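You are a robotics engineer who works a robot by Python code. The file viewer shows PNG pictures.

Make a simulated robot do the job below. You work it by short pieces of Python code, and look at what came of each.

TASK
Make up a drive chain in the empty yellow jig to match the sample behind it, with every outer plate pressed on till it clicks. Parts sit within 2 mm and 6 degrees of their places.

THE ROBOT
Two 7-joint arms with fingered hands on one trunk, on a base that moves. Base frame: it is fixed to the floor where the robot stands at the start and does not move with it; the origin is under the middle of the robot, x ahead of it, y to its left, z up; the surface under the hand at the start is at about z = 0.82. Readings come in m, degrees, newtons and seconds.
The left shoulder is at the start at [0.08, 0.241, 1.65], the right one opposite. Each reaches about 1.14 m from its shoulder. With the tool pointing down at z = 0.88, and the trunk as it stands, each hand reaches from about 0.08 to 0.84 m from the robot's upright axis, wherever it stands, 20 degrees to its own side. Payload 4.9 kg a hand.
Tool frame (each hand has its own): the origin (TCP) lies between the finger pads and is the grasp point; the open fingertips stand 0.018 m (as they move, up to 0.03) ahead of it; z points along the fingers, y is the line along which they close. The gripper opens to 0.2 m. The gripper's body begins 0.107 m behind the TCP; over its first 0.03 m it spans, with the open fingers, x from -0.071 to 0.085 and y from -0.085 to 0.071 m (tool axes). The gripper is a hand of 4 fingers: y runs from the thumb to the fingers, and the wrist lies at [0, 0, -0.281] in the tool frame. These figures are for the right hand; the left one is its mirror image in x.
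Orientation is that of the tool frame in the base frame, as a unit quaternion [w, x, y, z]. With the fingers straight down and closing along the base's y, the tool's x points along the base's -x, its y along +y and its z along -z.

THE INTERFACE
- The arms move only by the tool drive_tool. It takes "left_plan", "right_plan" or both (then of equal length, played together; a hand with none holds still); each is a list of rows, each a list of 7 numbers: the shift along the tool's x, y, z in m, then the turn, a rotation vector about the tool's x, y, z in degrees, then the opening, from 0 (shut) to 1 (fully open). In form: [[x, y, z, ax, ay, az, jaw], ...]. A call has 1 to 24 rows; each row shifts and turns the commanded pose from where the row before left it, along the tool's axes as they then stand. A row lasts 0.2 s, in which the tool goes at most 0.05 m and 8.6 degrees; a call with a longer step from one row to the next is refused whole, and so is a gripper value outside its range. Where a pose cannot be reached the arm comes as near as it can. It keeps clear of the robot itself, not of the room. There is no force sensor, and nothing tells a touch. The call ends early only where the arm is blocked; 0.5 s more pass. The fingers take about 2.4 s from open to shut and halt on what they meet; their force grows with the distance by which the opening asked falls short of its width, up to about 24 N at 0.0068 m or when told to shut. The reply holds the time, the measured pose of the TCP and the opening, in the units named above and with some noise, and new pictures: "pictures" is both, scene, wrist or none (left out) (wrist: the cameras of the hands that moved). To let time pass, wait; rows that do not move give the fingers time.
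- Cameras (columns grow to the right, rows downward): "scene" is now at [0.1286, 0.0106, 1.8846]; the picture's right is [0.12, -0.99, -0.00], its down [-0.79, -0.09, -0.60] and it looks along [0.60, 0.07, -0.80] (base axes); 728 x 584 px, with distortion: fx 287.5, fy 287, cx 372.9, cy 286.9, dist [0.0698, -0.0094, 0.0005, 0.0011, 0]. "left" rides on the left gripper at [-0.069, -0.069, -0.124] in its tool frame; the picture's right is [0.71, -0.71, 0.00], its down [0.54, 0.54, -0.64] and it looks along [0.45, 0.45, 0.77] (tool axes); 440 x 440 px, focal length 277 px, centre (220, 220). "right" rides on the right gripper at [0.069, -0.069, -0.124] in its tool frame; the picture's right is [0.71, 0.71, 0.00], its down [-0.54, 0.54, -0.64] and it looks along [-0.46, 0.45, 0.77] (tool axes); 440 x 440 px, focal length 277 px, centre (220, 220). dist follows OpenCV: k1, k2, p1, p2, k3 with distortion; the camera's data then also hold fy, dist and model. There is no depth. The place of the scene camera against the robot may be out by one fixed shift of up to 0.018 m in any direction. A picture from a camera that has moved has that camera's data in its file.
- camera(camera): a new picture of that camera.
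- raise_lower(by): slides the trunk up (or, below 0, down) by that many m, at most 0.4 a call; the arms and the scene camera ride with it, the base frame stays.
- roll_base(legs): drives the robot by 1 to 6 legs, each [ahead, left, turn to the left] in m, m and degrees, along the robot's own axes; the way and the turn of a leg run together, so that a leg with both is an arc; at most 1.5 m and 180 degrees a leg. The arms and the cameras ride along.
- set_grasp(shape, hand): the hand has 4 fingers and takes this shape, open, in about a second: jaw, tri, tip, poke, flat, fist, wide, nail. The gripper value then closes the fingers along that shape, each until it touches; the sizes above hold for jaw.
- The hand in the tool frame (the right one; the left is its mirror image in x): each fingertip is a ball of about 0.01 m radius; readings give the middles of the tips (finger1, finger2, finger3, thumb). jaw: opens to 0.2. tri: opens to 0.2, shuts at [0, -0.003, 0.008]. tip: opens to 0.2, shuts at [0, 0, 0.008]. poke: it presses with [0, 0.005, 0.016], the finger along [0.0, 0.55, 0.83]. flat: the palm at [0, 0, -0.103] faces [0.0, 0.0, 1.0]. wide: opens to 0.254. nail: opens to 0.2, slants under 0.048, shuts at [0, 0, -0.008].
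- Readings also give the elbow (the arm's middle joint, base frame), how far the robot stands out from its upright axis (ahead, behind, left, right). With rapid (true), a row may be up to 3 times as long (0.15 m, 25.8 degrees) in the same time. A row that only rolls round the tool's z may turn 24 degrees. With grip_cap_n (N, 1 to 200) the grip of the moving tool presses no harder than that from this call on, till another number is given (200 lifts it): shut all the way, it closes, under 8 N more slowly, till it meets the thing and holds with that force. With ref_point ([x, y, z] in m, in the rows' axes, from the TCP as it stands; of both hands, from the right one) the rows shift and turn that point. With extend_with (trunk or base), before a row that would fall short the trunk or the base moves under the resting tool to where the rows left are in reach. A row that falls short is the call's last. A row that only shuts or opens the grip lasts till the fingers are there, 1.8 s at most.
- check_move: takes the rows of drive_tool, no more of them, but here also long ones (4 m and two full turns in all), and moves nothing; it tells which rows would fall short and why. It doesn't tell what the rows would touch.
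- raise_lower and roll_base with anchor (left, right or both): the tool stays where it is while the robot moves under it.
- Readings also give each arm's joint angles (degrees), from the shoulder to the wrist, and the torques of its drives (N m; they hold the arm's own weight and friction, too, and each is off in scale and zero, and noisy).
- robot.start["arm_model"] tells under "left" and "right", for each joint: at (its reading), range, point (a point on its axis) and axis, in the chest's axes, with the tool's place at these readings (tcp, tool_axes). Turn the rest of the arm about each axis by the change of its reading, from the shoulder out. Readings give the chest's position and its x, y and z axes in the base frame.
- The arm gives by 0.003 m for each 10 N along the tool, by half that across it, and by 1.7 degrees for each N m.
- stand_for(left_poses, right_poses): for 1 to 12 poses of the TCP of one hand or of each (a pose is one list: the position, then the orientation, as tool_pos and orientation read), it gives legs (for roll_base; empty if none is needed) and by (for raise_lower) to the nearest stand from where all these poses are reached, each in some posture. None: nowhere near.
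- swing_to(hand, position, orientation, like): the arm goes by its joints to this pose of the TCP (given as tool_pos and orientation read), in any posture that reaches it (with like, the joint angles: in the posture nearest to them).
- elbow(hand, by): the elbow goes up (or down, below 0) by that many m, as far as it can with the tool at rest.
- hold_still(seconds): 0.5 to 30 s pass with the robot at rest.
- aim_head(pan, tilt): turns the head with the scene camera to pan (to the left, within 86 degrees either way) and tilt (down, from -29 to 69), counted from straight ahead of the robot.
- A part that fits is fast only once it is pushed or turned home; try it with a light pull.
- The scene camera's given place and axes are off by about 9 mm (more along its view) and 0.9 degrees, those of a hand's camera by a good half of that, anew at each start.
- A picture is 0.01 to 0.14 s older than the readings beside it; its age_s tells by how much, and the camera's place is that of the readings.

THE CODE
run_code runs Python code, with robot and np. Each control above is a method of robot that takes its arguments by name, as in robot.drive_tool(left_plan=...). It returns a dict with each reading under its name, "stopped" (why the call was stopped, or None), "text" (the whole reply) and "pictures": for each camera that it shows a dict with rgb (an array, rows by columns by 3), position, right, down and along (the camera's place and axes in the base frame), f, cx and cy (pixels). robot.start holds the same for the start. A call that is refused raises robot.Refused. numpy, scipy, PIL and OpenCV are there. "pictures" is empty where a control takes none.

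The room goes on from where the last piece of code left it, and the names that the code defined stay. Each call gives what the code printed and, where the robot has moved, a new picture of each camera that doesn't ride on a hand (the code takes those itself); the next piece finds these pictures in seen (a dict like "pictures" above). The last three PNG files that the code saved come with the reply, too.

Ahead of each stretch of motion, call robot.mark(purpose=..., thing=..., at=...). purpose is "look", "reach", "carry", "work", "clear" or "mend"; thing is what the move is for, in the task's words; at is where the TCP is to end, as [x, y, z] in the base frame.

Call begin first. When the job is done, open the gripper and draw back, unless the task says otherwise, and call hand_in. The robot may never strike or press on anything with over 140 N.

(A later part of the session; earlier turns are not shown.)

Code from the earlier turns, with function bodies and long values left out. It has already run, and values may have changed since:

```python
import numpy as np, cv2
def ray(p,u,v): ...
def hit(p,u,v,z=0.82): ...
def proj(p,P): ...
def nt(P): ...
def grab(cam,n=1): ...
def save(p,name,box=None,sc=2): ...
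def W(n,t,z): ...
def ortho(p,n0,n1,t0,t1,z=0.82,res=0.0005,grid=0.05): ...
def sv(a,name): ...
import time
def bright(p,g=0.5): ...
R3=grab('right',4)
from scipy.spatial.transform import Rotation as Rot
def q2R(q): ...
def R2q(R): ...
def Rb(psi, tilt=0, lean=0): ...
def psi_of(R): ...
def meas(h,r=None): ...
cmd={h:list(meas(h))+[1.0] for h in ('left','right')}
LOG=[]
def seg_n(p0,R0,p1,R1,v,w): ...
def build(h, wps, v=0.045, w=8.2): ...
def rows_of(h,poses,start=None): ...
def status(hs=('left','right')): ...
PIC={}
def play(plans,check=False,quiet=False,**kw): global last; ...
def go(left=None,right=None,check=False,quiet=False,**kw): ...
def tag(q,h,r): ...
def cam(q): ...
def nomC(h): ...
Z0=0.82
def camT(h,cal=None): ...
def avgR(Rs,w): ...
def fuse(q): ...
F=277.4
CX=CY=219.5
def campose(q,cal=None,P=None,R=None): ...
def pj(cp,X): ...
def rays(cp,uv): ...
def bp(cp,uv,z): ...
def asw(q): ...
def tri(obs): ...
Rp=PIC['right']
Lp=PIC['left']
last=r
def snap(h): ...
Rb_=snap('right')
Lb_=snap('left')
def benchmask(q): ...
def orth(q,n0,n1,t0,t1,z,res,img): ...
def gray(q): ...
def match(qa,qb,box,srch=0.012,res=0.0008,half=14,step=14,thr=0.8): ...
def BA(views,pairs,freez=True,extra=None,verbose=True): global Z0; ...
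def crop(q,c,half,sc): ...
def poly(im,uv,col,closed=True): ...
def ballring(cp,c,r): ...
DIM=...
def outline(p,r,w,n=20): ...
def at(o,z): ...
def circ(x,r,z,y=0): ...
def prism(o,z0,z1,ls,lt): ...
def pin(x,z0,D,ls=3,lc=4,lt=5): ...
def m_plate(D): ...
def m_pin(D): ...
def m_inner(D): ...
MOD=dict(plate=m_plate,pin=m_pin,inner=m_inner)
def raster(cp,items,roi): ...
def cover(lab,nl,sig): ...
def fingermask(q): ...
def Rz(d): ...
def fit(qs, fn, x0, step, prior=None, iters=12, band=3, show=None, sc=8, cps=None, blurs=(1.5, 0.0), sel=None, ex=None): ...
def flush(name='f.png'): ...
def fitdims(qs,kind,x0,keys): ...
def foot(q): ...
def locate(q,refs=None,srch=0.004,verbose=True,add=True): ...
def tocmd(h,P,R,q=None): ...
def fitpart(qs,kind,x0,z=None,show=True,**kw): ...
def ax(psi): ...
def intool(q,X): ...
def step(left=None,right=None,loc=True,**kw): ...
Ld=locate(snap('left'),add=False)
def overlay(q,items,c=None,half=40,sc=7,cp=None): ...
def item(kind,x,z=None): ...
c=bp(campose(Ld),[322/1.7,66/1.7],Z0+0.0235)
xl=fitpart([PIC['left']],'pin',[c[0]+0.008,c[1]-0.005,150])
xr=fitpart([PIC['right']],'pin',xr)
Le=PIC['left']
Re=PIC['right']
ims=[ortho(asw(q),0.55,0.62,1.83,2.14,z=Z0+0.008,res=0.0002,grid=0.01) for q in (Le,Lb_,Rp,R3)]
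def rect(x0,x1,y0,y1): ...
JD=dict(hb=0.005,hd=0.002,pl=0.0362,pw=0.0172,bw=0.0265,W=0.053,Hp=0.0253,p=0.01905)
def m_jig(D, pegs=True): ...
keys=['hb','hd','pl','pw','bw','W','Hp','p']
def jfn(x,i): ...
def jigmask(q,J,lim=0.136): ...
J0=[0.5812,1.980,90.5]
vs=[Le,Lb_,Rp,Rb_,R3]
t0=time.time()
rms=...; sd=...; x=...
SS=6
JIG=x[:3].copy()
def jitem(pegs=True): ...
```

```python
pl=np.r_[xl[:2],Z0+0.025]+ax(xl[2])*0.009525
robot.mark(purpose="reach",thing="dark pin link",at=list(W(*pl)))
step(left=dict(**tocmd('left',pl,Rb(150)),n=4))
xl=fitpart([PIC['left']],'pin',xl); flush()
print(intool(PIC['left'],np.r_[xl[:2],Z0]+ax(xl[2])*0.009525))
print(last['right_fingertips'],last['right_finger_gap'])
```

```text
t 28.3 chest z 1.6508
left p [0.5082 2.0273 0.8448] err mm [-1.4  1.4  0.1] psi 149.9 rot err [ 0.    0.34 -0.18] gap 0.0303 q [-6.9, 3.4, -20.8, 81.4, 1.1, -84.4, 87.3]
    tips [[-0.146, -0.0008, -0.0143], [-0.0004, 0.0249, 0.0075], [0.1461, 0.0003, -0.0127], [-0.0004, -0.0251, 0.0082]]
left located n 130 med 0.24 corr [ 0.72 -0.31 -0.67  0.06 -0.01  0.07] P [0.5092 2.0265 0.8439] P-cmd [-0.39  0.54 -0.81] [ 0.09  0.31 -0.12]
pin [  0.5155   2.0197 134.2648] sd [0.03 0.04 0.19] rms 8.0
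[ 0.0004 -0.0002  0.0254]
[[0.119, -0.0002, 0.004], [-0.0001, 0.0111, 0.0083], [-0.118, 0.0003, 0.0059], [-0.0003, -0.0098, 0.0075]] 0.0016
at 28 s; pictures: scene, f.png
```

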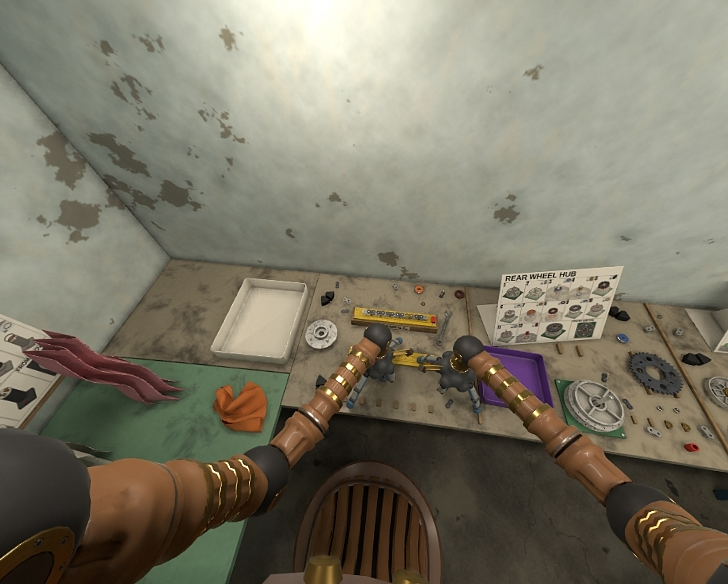

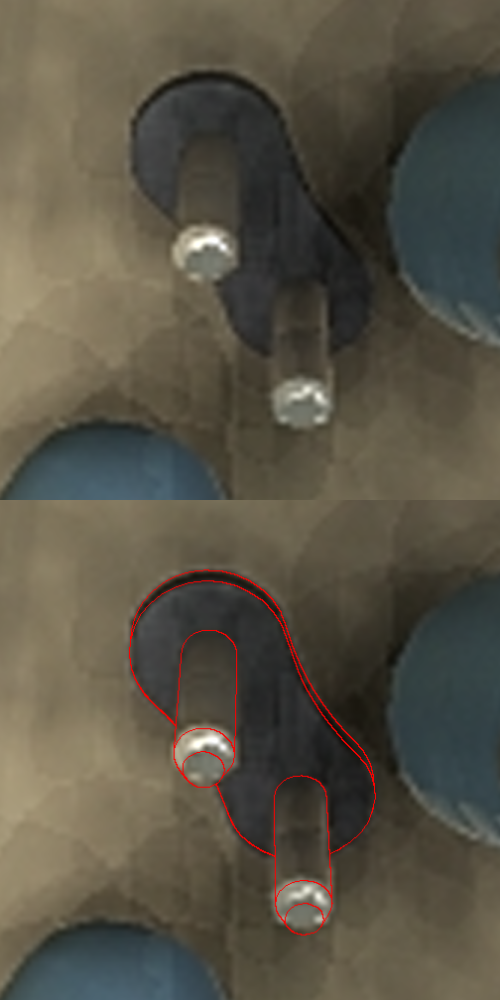

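```python
robot.mark(purpose="carry",thing="gold pin link",at=list(W(0.54,1.80,0.885)))
step(right=[dict(p=cmd['right'][0]+[0,0,0.016],n=2),dict(p=cmd['right'][0]+[0.02,0.0,0.045],n=2)])
save(PIC['right'],'a.png',sc=2.2)
```

```text
t 29.4 chest z 1.6514
right p [0.521  1.7725 0.8892] err mm [-1.6 -1.   1.6] psi 53.2 rot err [ 0.27  0.27 -0.16] gap 0.0016 q [73.5, 32.4, -111.3, 93.7, 30.4, -82.1, 73.6]
    tips [[0.1167, 0.0005, 0.006], [-0.0001, 0.0111, 0.0083], [-0.1169, 0.0, 0.0056], [-0.0003, -0.0098, 0.0075]]
right located n 389 med 0.16 corr [-0.15  0.56 -0.5   0.04 -0.11 -0.01] P [0.5206 1.7741 0.8886] P-cmd [-2.01  0.53  1.02] [ 0.31  0.17 -0.21]
at 29 s; pictures: scene, a.png
```

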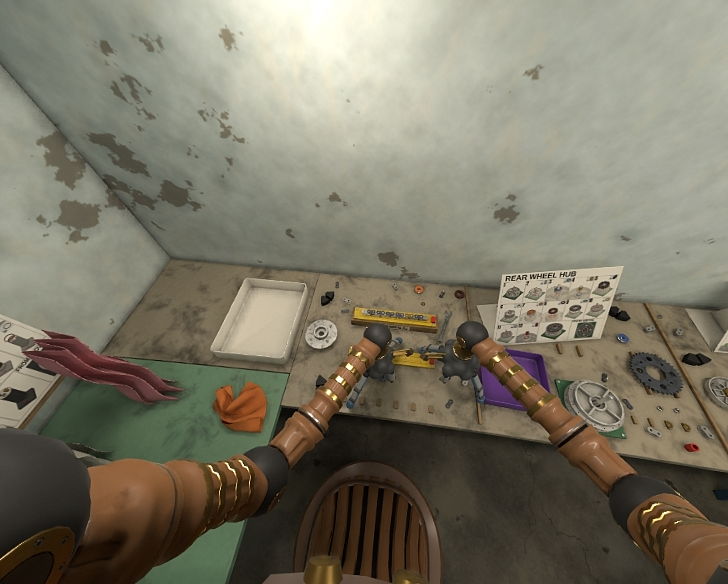

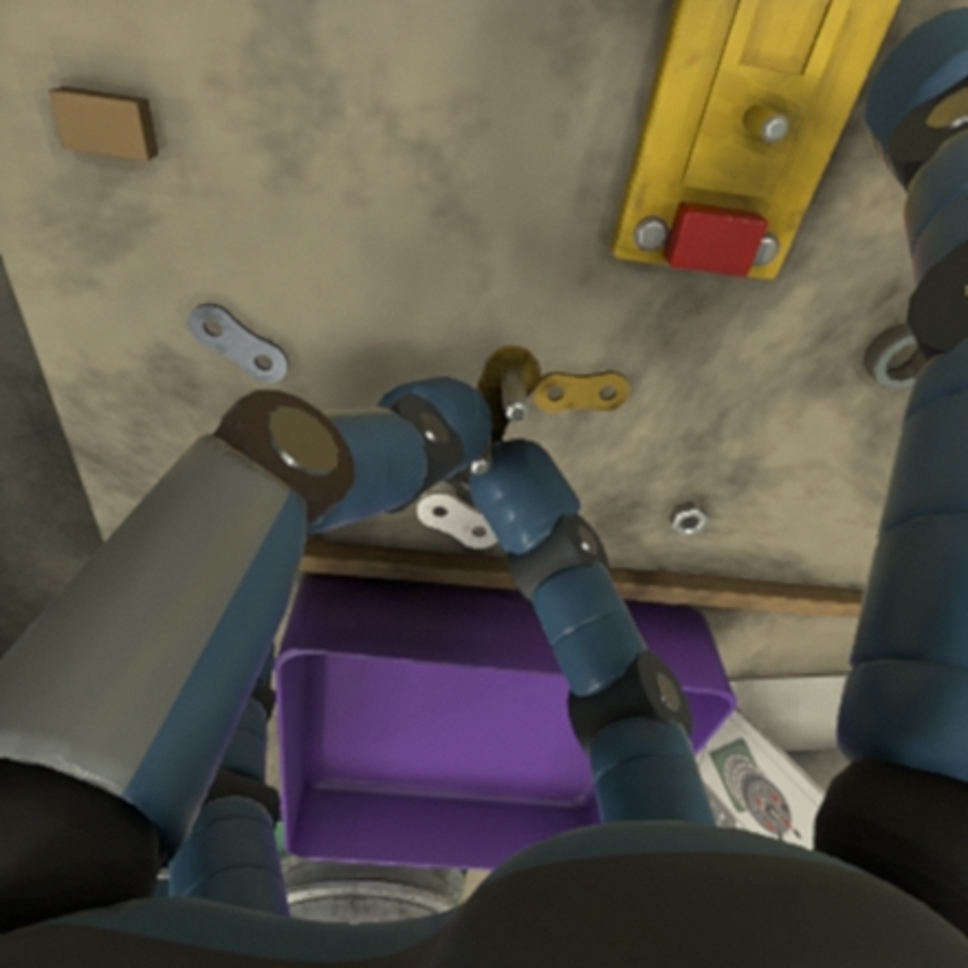

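```python
robot.mark(purpose="reach",thing="dark pin link",at=list(W(*PIC['left']['P'])))
step(left=dict(g=0.008),grip_cap_n=7)
robot.mark(purpose="carry",thing="dark pin link",at=list(W(0.579,2.084,0.868)))
step(left=[dict(p=cmd['left'][0]+[0,0,0.016],n=2),dict(p=cmd['left'][0]+[0.01,0.01,0.04],n=2),dict(p=[0.579,2.084,0.880],R=Rb(106))])
print(last['right_fingertips'])
save(PIC['left'],'a.png',sc=2.4)
```

```text
t 30.9 chest z 1.6514
left p [0.508  2.0274 0.8447] err mm [-1.6  1.5 -0. ] psi 149.9 rot err [ 0.01  0.23 -0.18] gap 0.0018 q [-6.9, 3.3, -20.8, 81.5, 1.1, -84.3, 87.3]
    tips [[-0.1392, 0.0004, -0.0072], [0.0001, 0.0104, 0.0081], [0.142, 0.0007, -0.0104], [0.0001, -0.0089, 0.0081]]
left located n 179 med 0.25 corr [ 0.77 -0.49 -0.33  0.01 -0.01  0.12] P [0.5091 2.0265 0.8442] P-cmd [-0.54  0.52 -0.54] [ 0.03  0.24 -0.06]
t 33.5 chest z 1.6514
left p [0.5791 2.0862 0.879 ] err mm [ 0.1  2.2 -1. ] psi 106.0 rot err [ 0.03  0.11 -0.01] gap 0.0017 q [-0.7, 8.8, -19.2, 80.1, 2.9, -88.4, 35.5]
    tips [[-0.1234, -0.0002, 0.0046], [0.0001, 0.0104, 0.0081], [0.1159, 0.0006, 0.0058], [0.0001, -0.0089, 0.0081]]
left located n 156 med 0.28 corr [-1.01 -0.41  1.1   0.03  0.03  0.11] P [0.5784 2.0849 0.8803] P-cmd [-0.56  0.86  0.26] [0.04 0.15 0.11]
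[[0.1167, 0.0005, 0.006], [-0.0001, 0.0111, 0.0083], [-0.1169, 0.0, 0.0056], [-0.0003, -0.0098, 0.0075]]
at 34 s; pictures: scene, a.png
```

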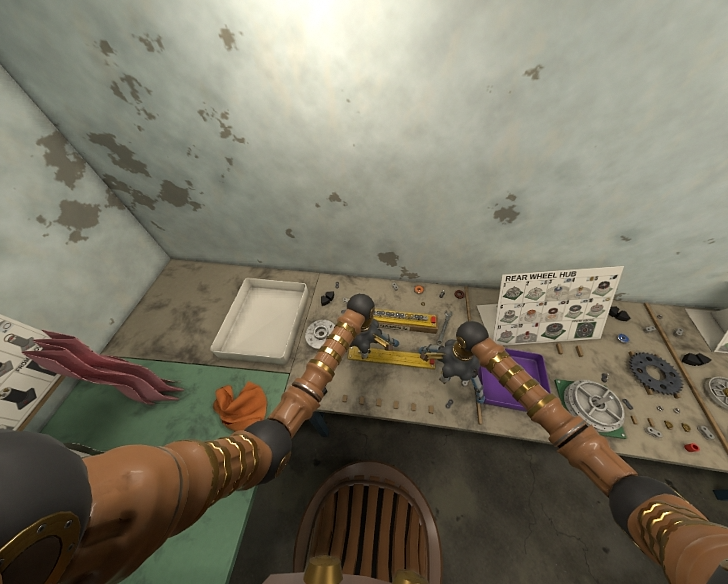

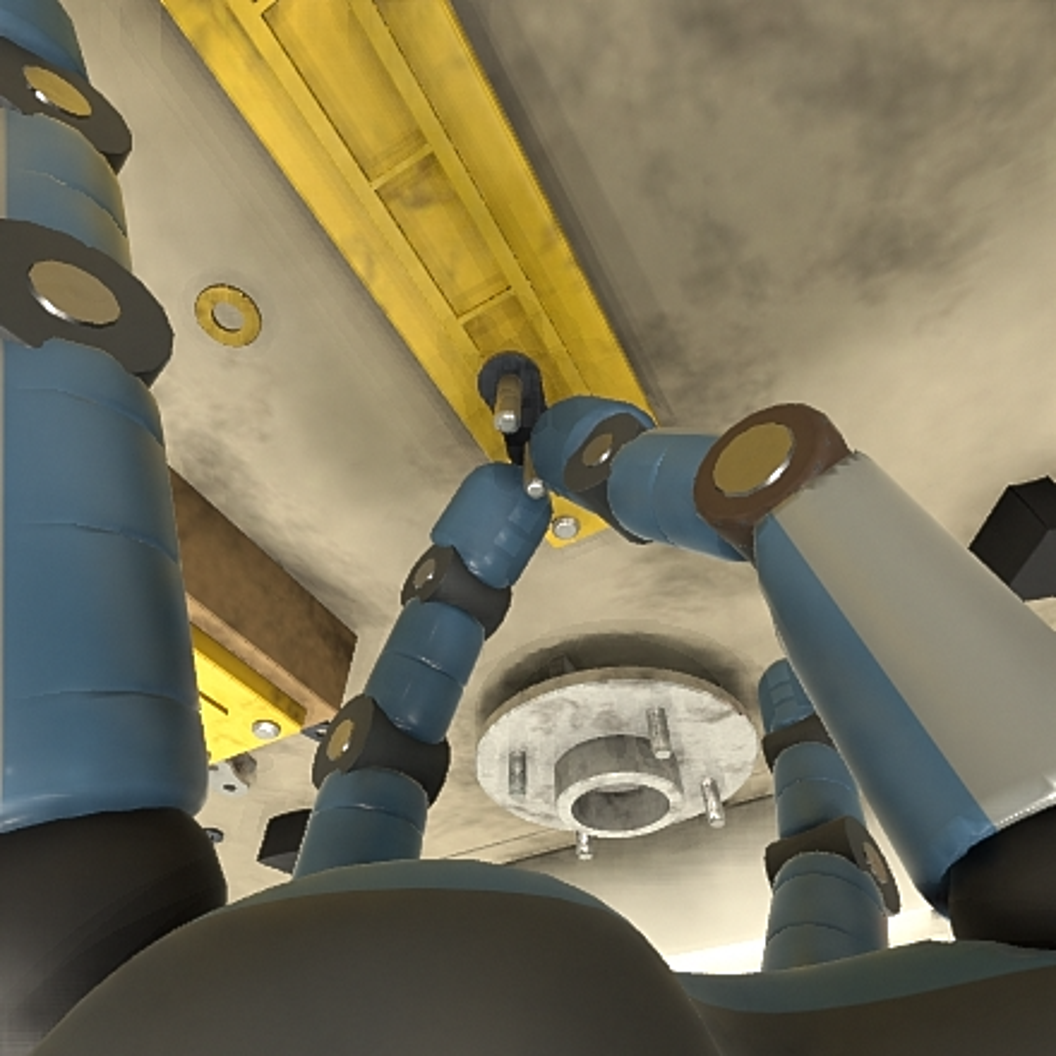

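```python
FL=np.diag([1.,-1,-1])   # part frame (z up) -> tool frame at zero yaw
def Rhand(x): return Rot.from_rotvec(np.radians([x[4],x[5],0])).as_matrix()@FL@Rz(x[3])
def fithand(qs,kind,x0,sig,show=True,**kw):
    # x: part origin in tool frame, yaw (part psi - hand psi), tilts about tool x,y
    sh=MOD[kind](DIM); x0=np.array(x0,float)
    x,sd,rms=fit(qs,lambda x,i:[(sh,x[:3],Rhand(x))],x0,[2e-4]*3+[0.8]*3,prior=lambda x:(x-x0)/sig,cps=[camT(q['h']) for q in qs],show=show,**kw)
    print('in hand',(x[:3]*1e3).round(2),x[3:].round(1),'sd',(sd*[1e3,1e3,1e3,1,1,1]).round(2),'rms %.1f'%rms); return x
def tohand(q,xp,z=None):
    return np.r_[intool(q,[xp[0],xp[1],Z0 if z is None else z]),(xp[2]-psi_of(q['R'])+90)%180-90,0,0]
Lf=PIC['left']; Lg=LOG[-2]
x0=tohand(Lg,xl); print(x0)
hl=fithand([Lg],'pin',x0,[.003,.003,.0002,10,1,1])
hl=fithand([Lf],'pin',hl,[.003,.003,.0003,10,3,3])
Rf=PIC['right']
x0=tohand(Re,xr); print(x0)
hr=fithand([Rf],'pin',x0,[.003,.003,.0003,10,3,3])
flush()
sv(overlay(Lf,[jitem()],c=(170,110),half=110,sc=5),'a.png')
```

```text
[ -0.0089  -0.0027   0.0257 -15.7056   0.       0.    ]
in hand [-8.29 -1.05 25.73] [-23.   -1.4   2.1] sd [0.1  0.11 0.17 0.43 0.27 0.26] rms 10.2
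in hand [-8.08 -1.39 25.85] [-24.5  -0.3   3.4] sd [0.11 0.11 0.22 0.26 0.28 0.31] rms 9.6
[ 0.0091 -0.0027  0.0244 14.3625  0.      0.    ]
in hand [ 8.54 -2.3  24.35] [15.2 -0.7 -1.9] sd [0.16 0.16 0.27 0.46 0.41 0.4 ] rms 8.5
at 34 s; pictures: f.png, a.png
```

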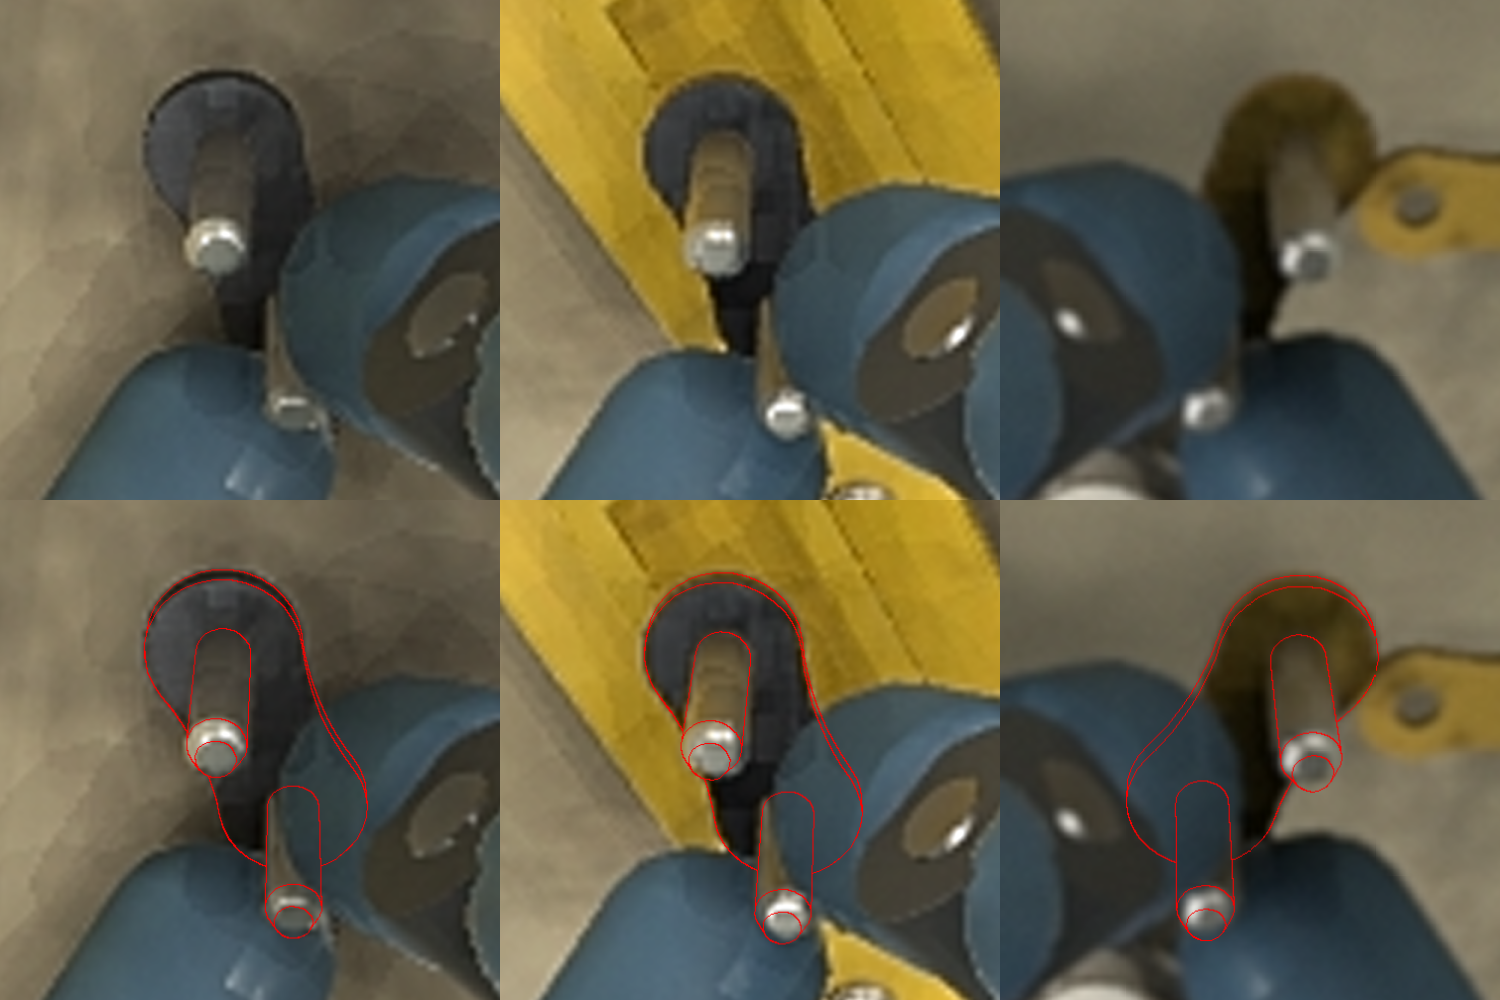

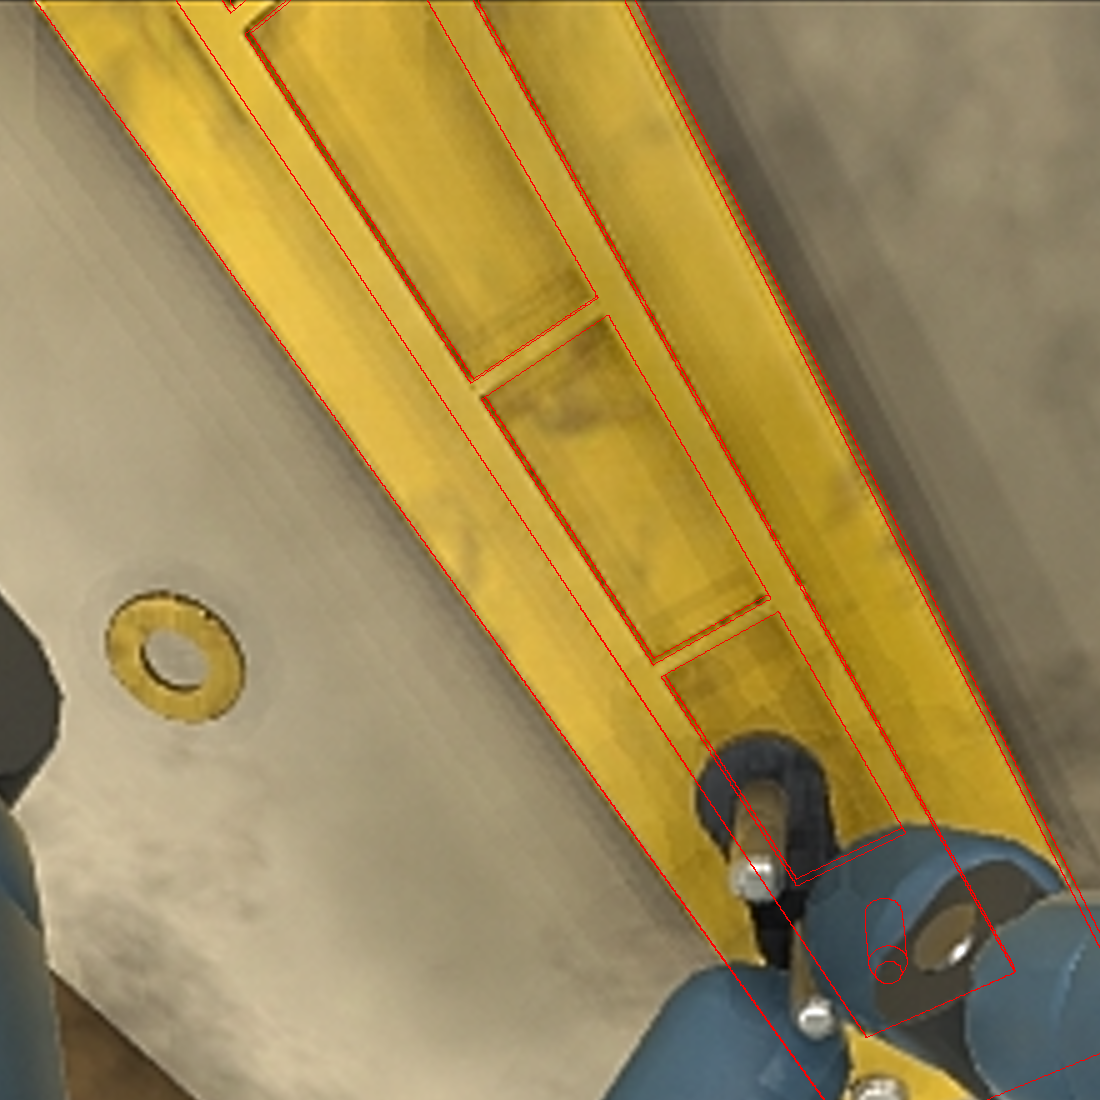

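```python
def raster(cp,items,roi):
    x0,y0,x1,y1=roi; lab=np.zeros(((y1-y0)*SS,(x1-x0)*SS),np.uint8)
    for shapes,pos,R in items:
        M=R.T@cp[1]; o=(pos-cp[0])@cp[1]
        def f(X):
            Y=X@M+o
            if Y[:,2].min()<0.02: return None
            return np.round(((Y[:,:2]/Y[:,2:]*F+CX-[x0,y0]+0.5)*SS-0.5)*16).astype(np.int32)
        for k,a,b,l in shapes:
            A=f(a); B_=f(b) if b is not None else 0
            if A is None or B_ is None: continue
            if k=='poly': cv2.fillPoly(lab,[A],l,8,4)
            elif k=='hull': cv2.fillConvexPoly(lab,cv2.convexHull(np.vstack([A,B_])),l,8,4)
            elif k=='side':
                for qd in np.stack([A,np.roll(A,-1,0),np.roll(B_,-1,0),B_],1): cv2.fillConvexPoly(lab,qd,l,8,4)
            elif k=='hole':
                cv2.fillConvexPoly(lab,A,l[0],8,4)
                ar,I=cv2.intersectConvexConvex(A.astype(np.float32),B_.astype(np.float32))
                if ar>0 and I is not None: cv2.fillConvexPoly(lab,np.round(I).astype(np.int32),l[1],8,4)
    return lab
def m_jig(D,pegs=True):
    p=D['p']; top=D['hb']+D['hd']; s=[]
    for xs,w,z0,z1,ls,lt in ((np.linspace(-0.166,0.164,9),D['W'],D.get('z0',0),D['hb'],1,2),(np.linspace(-7.5*p,7.5*p,9),D['bw'],D['hb'],top,3,4)):
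        ps=[prism(rect(a,b,-w/2,w/2),z0,z1,ls,lt) for a,b in zip(xs[:-1],xs[1:])]
        s+=[x[0] for x in ps]+[x[1] for x in ps]
    for i in range(6):
        c=(i-2.5)*2*p; o=rect(c-D['pl']/2,c+D['pl']/2,-D['pw']/2,D['pw']/2); s+=[('hole',at(o,top),at(o,D['hb']),(5,6))]
    if pegs:
        Dp=dict(DIM); Dp['H']=D['Hp']
        for x in (-6.5*p,6.5*p): s+=pin(x,top,Dp,7,8,9)
    return s
def handmask(q,rad=0.03):
    m=np.zeros((440,440),np.uint8); cp=camT(q['h'])
    for c in ([0,0,0.015],[0,-0.02,0],[0,0.02,0],[0,-0.035,-0.02],[0,-0.05,-0.04],[0,0.04,-0.03]):
        cv2.fillPoly(m,[ballring(cp,np.array(c,float),rad if c[2]>0 else 0.022).astype(np.int32)],1)
    m[345:]=1
    return m>0
import warnings; warnings.filterwarnings('ignore')
JD['z0']=0.0; keys=['hb','hd','pl','pw','bw','W','Hp','p','z0']
vs=[Le,Lb_,Lf,Rp,Rf]
t0=time.time(); SS=4
ex=[jigmask(q,JIG)|(handmask(q) if q is Lf else False) for q in vs]
_fit=fit
x,sd,rms=fit(vs,jfn,list(JIG)+[JD[k] for k in keys],[2e-4,2e-4,0.1]+[2e-4]*7+[3e-5,3e-4],prior=lambda x:(x[3:]-[JD[k] for k in keys])/0.001,iters=6,blurs=(0,),ex=ex)
SS=6
print(x[:3],{k:round(float(v)*1e3,2) for k,v in zip(keys,x[3:])},sd*1e3,rms,time.time()-t0)
```

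```text
[ 0.5797  1.9794 90.5417] {'hb': 9.85, 'hd': 1.95, 'pl': 36.33, 'pw': 17.47, 'bw': 25.42, 'W': 51.11, 'Hp': 27.35, 'p': 19.07, 'z0': 0.77} [0.0089 0.0145 3.6284 0.0192 0.0217 0.0276 0.015  0.0145 0.0149 0.1175 0.0029 0.119 ] 8.4186283374374 27.7822265625
at 34 s; pictures: none, as the robot has not moved
```

```python
JD.update(zip(keys,x[3:])); JIG=x[:3].copy(); JD['p']=0.01906
def slot(k,z): return np.r_[JIG[:2],Z0+z]+ax(JIG[2])*k*JD['p']   # k in pitches from the jig's middle
def pocket(i,dz=0): return slot(2*i-5,JD['hb']+dz)
def toolfor(hx,X,yaw):
    R=Rb(yaw-hx[3]); return X-R@hx[:3],R
def partpose(q,hx):
    X=q['P']+q['R']@hx[:3]; Rr=q['R']@Rhand(hx); return X,np.degrees(np.arctan2(Rr[1,0],Rr[0,0]))
def report(q,hx,X,yaw):
    Xp,yp=partpose(q,hx); print('part-target mm',((Xp-X)*1e3).round(2),'yaw err %.2f'%((yp-yaw+90)%180-90))
a=fithand([Lg],'pin',tohand(Lg,xl)+[0,0.001,0,-7,0,0],[.003,.003,.0002,10,.1,.1],show=False)
hl=fithand([Lf],'pin',a,[.003,.003,.0002,10,.4,.4],show=False)
P,R=toolfor(hl,pocket(5,0.004),JIG[2]); print(P,psi_of(R))
robot.mark(purpose="carry",thing="dark pin link",at=list(W(*(P-[0,0,0.004]))))
step(left=dict(**tocmd('left',P,R),n=4))
hl=fithand([PIC['left']],'pin',hl,[.003,.003,.0002,10,.4,.4]); flush()
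report(PIC['left'],hl,pocket(5),JIG[2])
sv(overlay(PIC['left'],[jitem(),(m_pin(DIM),pocket(5),Rz(JIG[2]))],c=(195,150),half=80,sc=7),'a.png')
```

```text
in hand [-9.34 -1.93 25.64] [-23.   0.   0.] sd [0.1  0.12 0.17 0.48 0.1  0.1 ] rms 10.5
in hand [-8.67 -1.77 25.64] [-24.7  -0.1   0.9] sd [0.1  0.1  0.17 0.23 0.24 0.26] rms 9.8
[0.5767 2.0833 0.858 ] 115.24693918329172
t 34.8 chest z 1.6514
left p [0.5761 2.0823 0.8585] err mm [-1.1 -0.1  0.8] psi 115.0 rot err [ 0.16  0.13 -0.12] gap 0.0009 q [-1.8, 9.0, -18.5, 76.8, 2.8, -85.2, 44.9]
    tips [[-0.1302, -0.0001, -0.0007], [-0.0006, 0.0117, 0.0079], [0.1288, 0.0, 0.0001], [0.0001, -0.0089, 0.0081]]
left located n 165 med 0.25 corr [-0.94  0.05 -0.35  0.01 -0.05 -0.06] P [0.5764 2.0825 0.8582] P-cmd [-0.9   0.03  0.49] [ 0.15  0.1  -0.1 ]
in hand [-9.16 -2.28 25.62] [-24.8  -0.6   1.3] sd [0.13 0.12 0.18 0.33 0.27 0.28] rms 11.3
part-target mm [-0.61 -1.46  4.23] yaw err -0.32
at 35 s; pictures: scene, f.png, a.png
```

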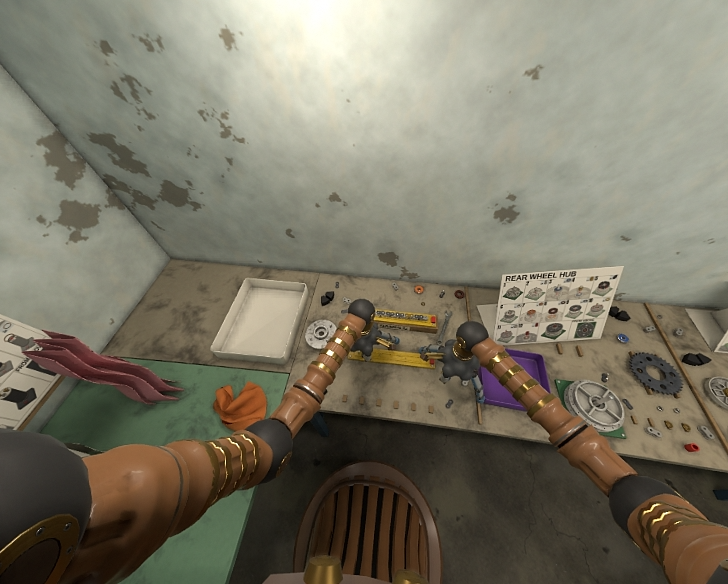

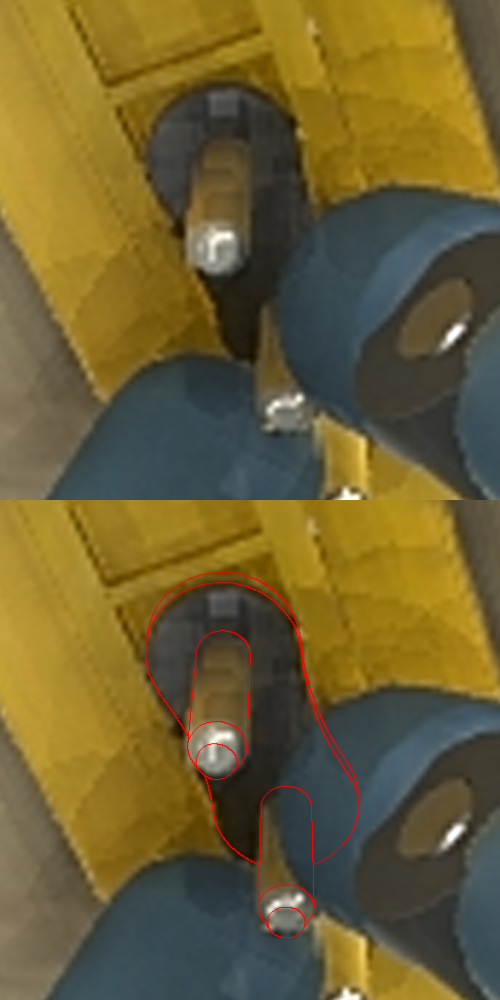

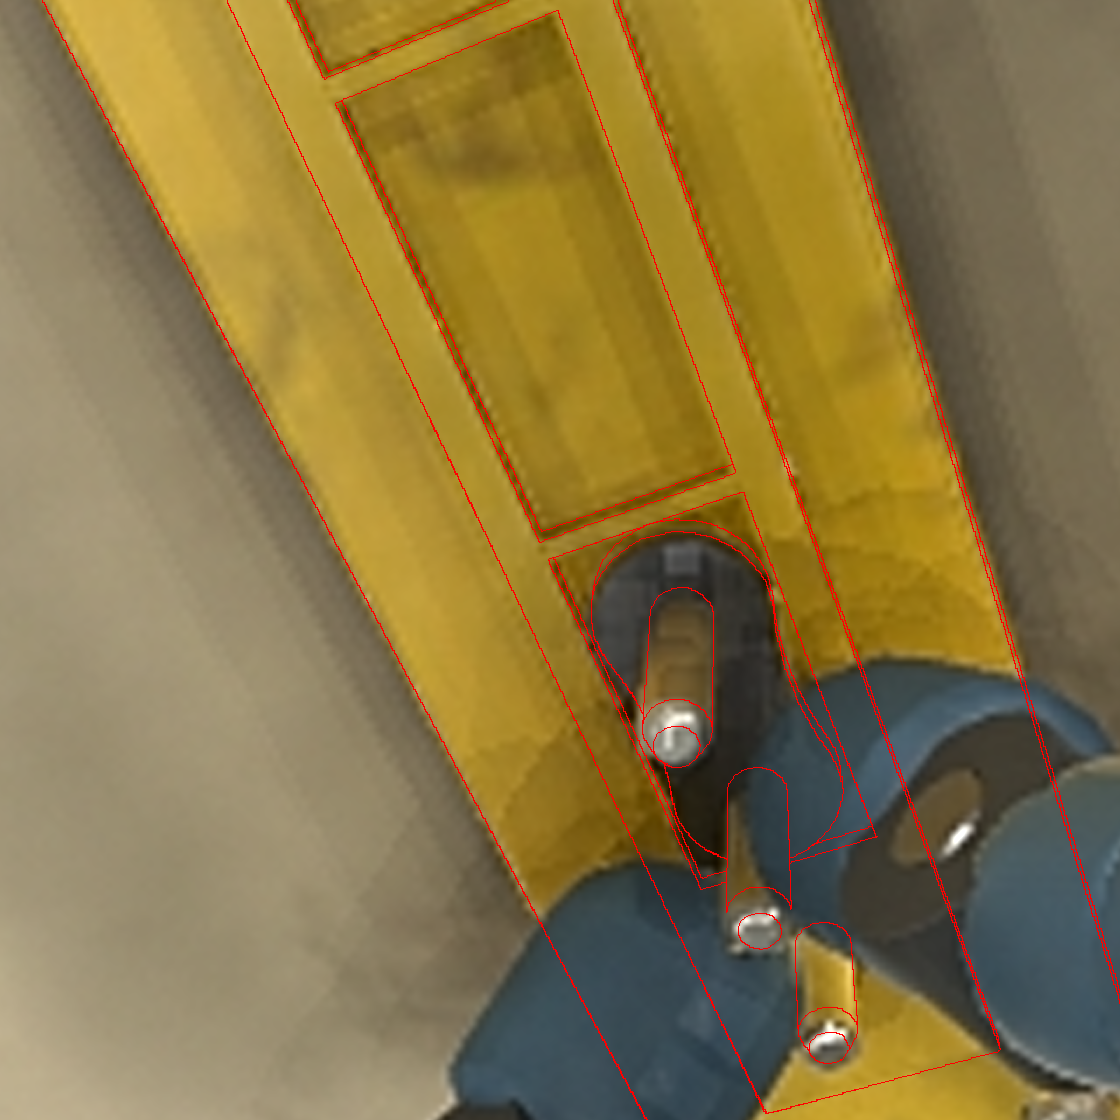

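```python
c=cmd['left'][0]
step(left=[dict(p=c+[0.0005,0.0013,-0.001]),dict(p=c+[0.0005,0.0013,-0.0046],n=2)])
hl=fithand([PIC['left']],'pin',hl,[.003,.003,.0002,10,.4,.4]); flush()
report(PIC['left'],hl,pocket(5),JIG[2])
sv(overlay(PIC['left'],[jitem(),(m_pin(DIM),pocket(5),Rz(JIG[2]))],c=(205,175),half=55,sc=9),'a.png')
```

```text
t 35.9 chest z 1.6515
left p [0.5776 2.0849 0.8546] err mm [-0.2  1.2  1.5] psi 115.0 rot err [ 0.04  0.15 -0.12] gap 0.0008 q [-1.7, 9.1, -18.4, 76.1, 2.8, -84.6, 44.6]
    tips [[-0.1301, 0.0001, -0.0014], [-0.0006, 0.0117, 0.0079], [0.129, 0.0002, -0.0009], [0.0001, -0.0089, 0.0081]]
left located n 298 med 0.24 corr [-0.51  0.17 -0.01  0.08 -0.07 -0.06] P [0.5769 2.0844 0.8546] P-cmd [-0.85  0.66  1.51] [ 0.15  0.09 -0.14]
in hand [-8.87 -1.91 25.65] [-24.9  -0.8   1.6] sd [0.13 0.12 0.18 0.35 0.29 0.3 ] rms 11.6
part-target mm [0.16 0.9  0.63] yaw err -0.44
at 36 s; pictures: scene, f.png, a.png
```

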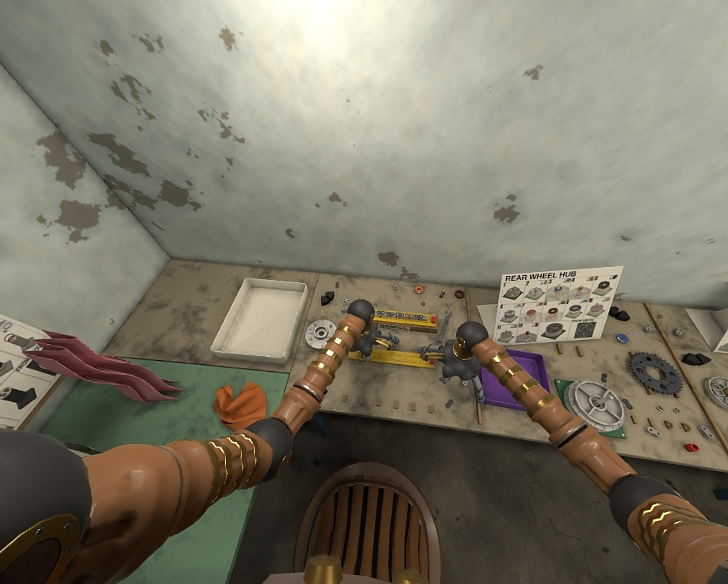

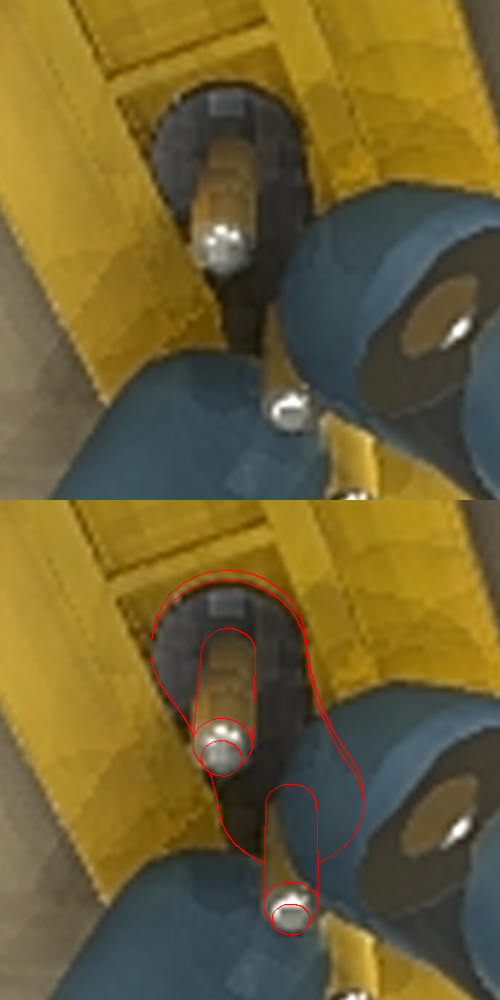

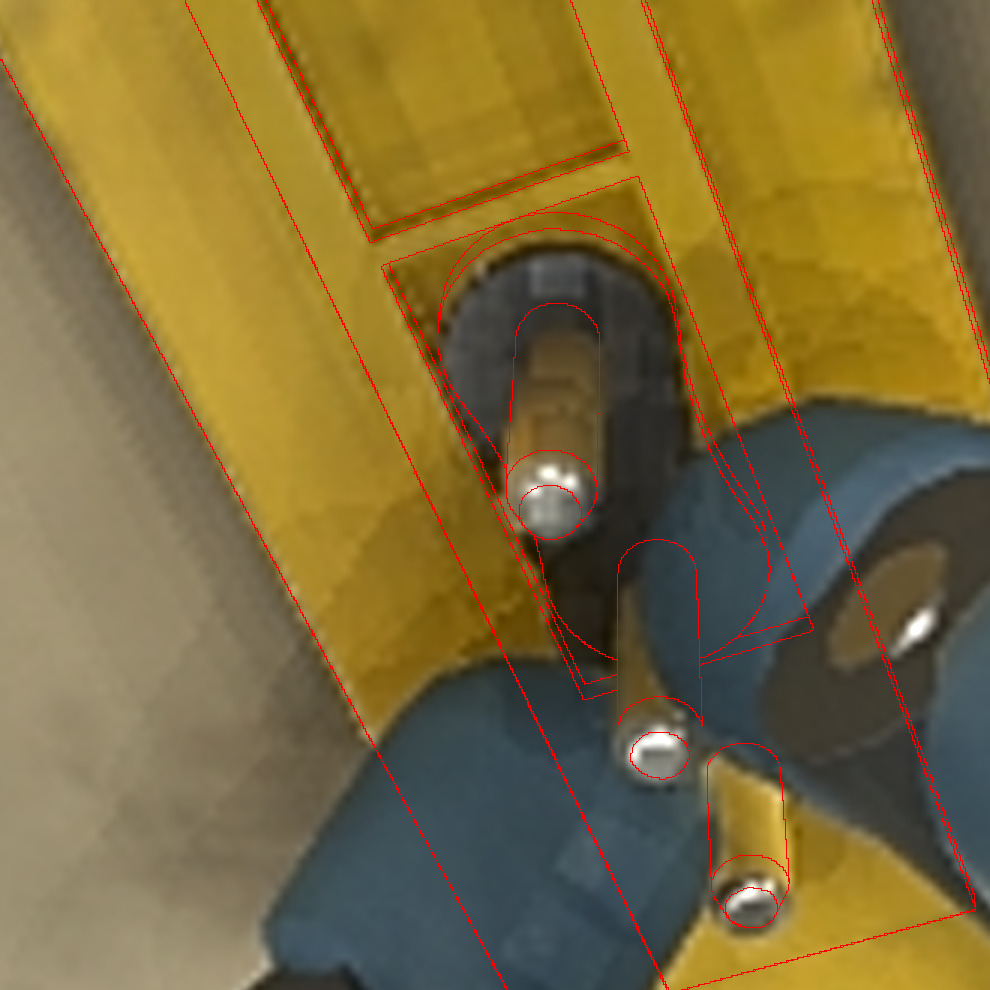

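```python
c=cmd['left'][0]
step(left=[dict(p=c+[-0.0001,-0.0011,0.0004]),dict(p=c+[-0.0001,-0.0011,-0.0003],n=1)])
hl=fithand([PIC['left']],'pin',hl,[.003,.003,.0002,10,1,1]); flush()
report(PIC['left'],hl,pocket(5),JIG[2])
sv(overlay(PIC['left'],[jitem(),(m_pin(DIM),pocket(5),Rz(JIG[2]))],c=(205,175),half=55,sc=9),'a.png')
```

```text
t 36.8 chest z 1.6514
left p [0.5775 2.0838 0.8532] err mm [-0.2  1.2  0.4] psi 115.0 rot err [ 0.18  0.24 -0.12] gap 0.0009 q [-1.9, 9.2, -18.5, 75.8, 2.9, -84.5, 44.8]
    tips [[-0.1162, -0.0001, 0.0054], [0.0005, 0.0113, 0.0079], [0.1175, -0.0001, 0.0056], [0.0001, -0.0089, 0.0081]]
left located n 383 med 0.20 corr [-0.56 -0.42  0.51 -0.04 -0.1   0.  ] P [0.5771 2.083  0.8531] P-cmd [-0.53  0.33  0.33] [ 0.12  0.13 -0.12]
in hand [-8.24 -1.19 25.63] [-26.6  -0.9   1.6] sd [0.12 0.12 0.18 0.33 0.31 0.32] rms 11.9
part-target mm [ 0.75  0.33 -0.83] yaw err -2.08
at 37 s; pictures: scene, f.png, a.png
```

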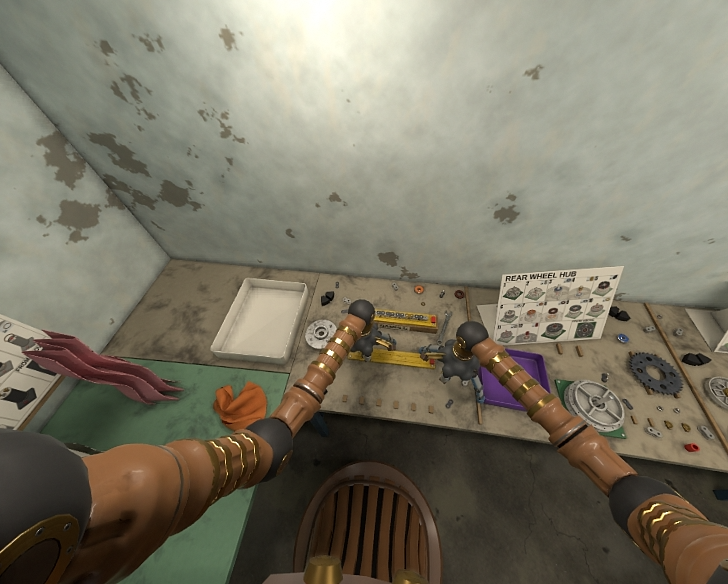

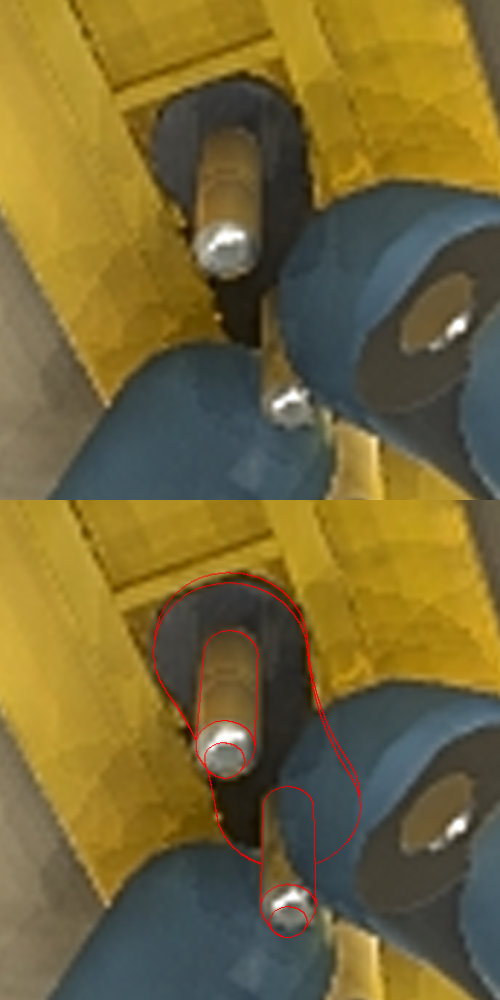

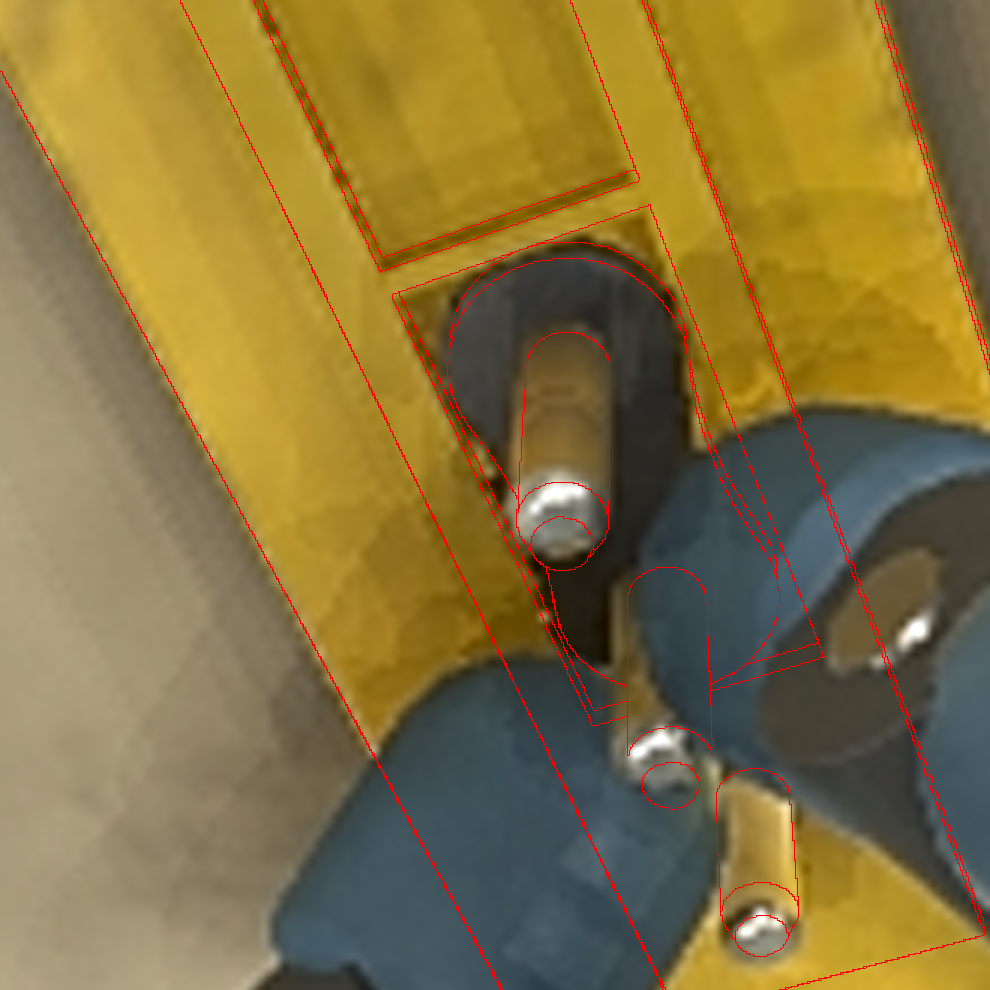

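```python
robot.mark(purpose="clear",thing="dark pin link",at=list(W(0.577,2.083,0.895)))
c=cmd['left'][0]
step(left=[dict(g=0.10),dict(p=c+[0,0,0.04],n=3)])
z_p=Z0+JD['hb']
x5=fitpart([PIC['left']],'pin',np.r_[pocket(5)[:2],JIG[2]],z=z_p); flush()
print((x5[:2]-pocket(5)[:2])*1e3,x5[2]-JIG[2])
sv(overlay(PIC['left'],[jitem(),(m_pin(DIM),pocket(5),Rz(JIG[2]))],c=(205,150),half=55,sc=9),'a.png')
```

```text
t 38.9 chest z 1.6514
left p [0.5763 2.0847 0.8929] err mm [-1.4  2.   0.1] psi 115.0 rot err [ 0.04  0.15 -0.12] gap 0.02 q [-1.6, 8.3, -18.2, 82.4, 2.6, -90.2, 44.6]
    tips [[-0.1458, 0.0003, -0.0126], [-0.0001, 0.0206, 0.0076], [0.1458, 0.0003, -0.0127], [-0.0001, -0.0206, 0.0078]]
left located n 470 med 0.29 corr [-0.66 -0.61 -0.78  0.14 -0.23 -0.05] P [0.5767 2.0832 0.8927] P-cmd [-0.93  0.53 -0.12] [ 0.2  -0.06 -0.16]
pin [ 0.5788  2.0741 88.8983] sd [0.06 0.07 0.32] rms 14.1
[ 0.0155 -0.5477] -1.6433326178608496
at 39 s; pictures: scene, f.png, a.png
```

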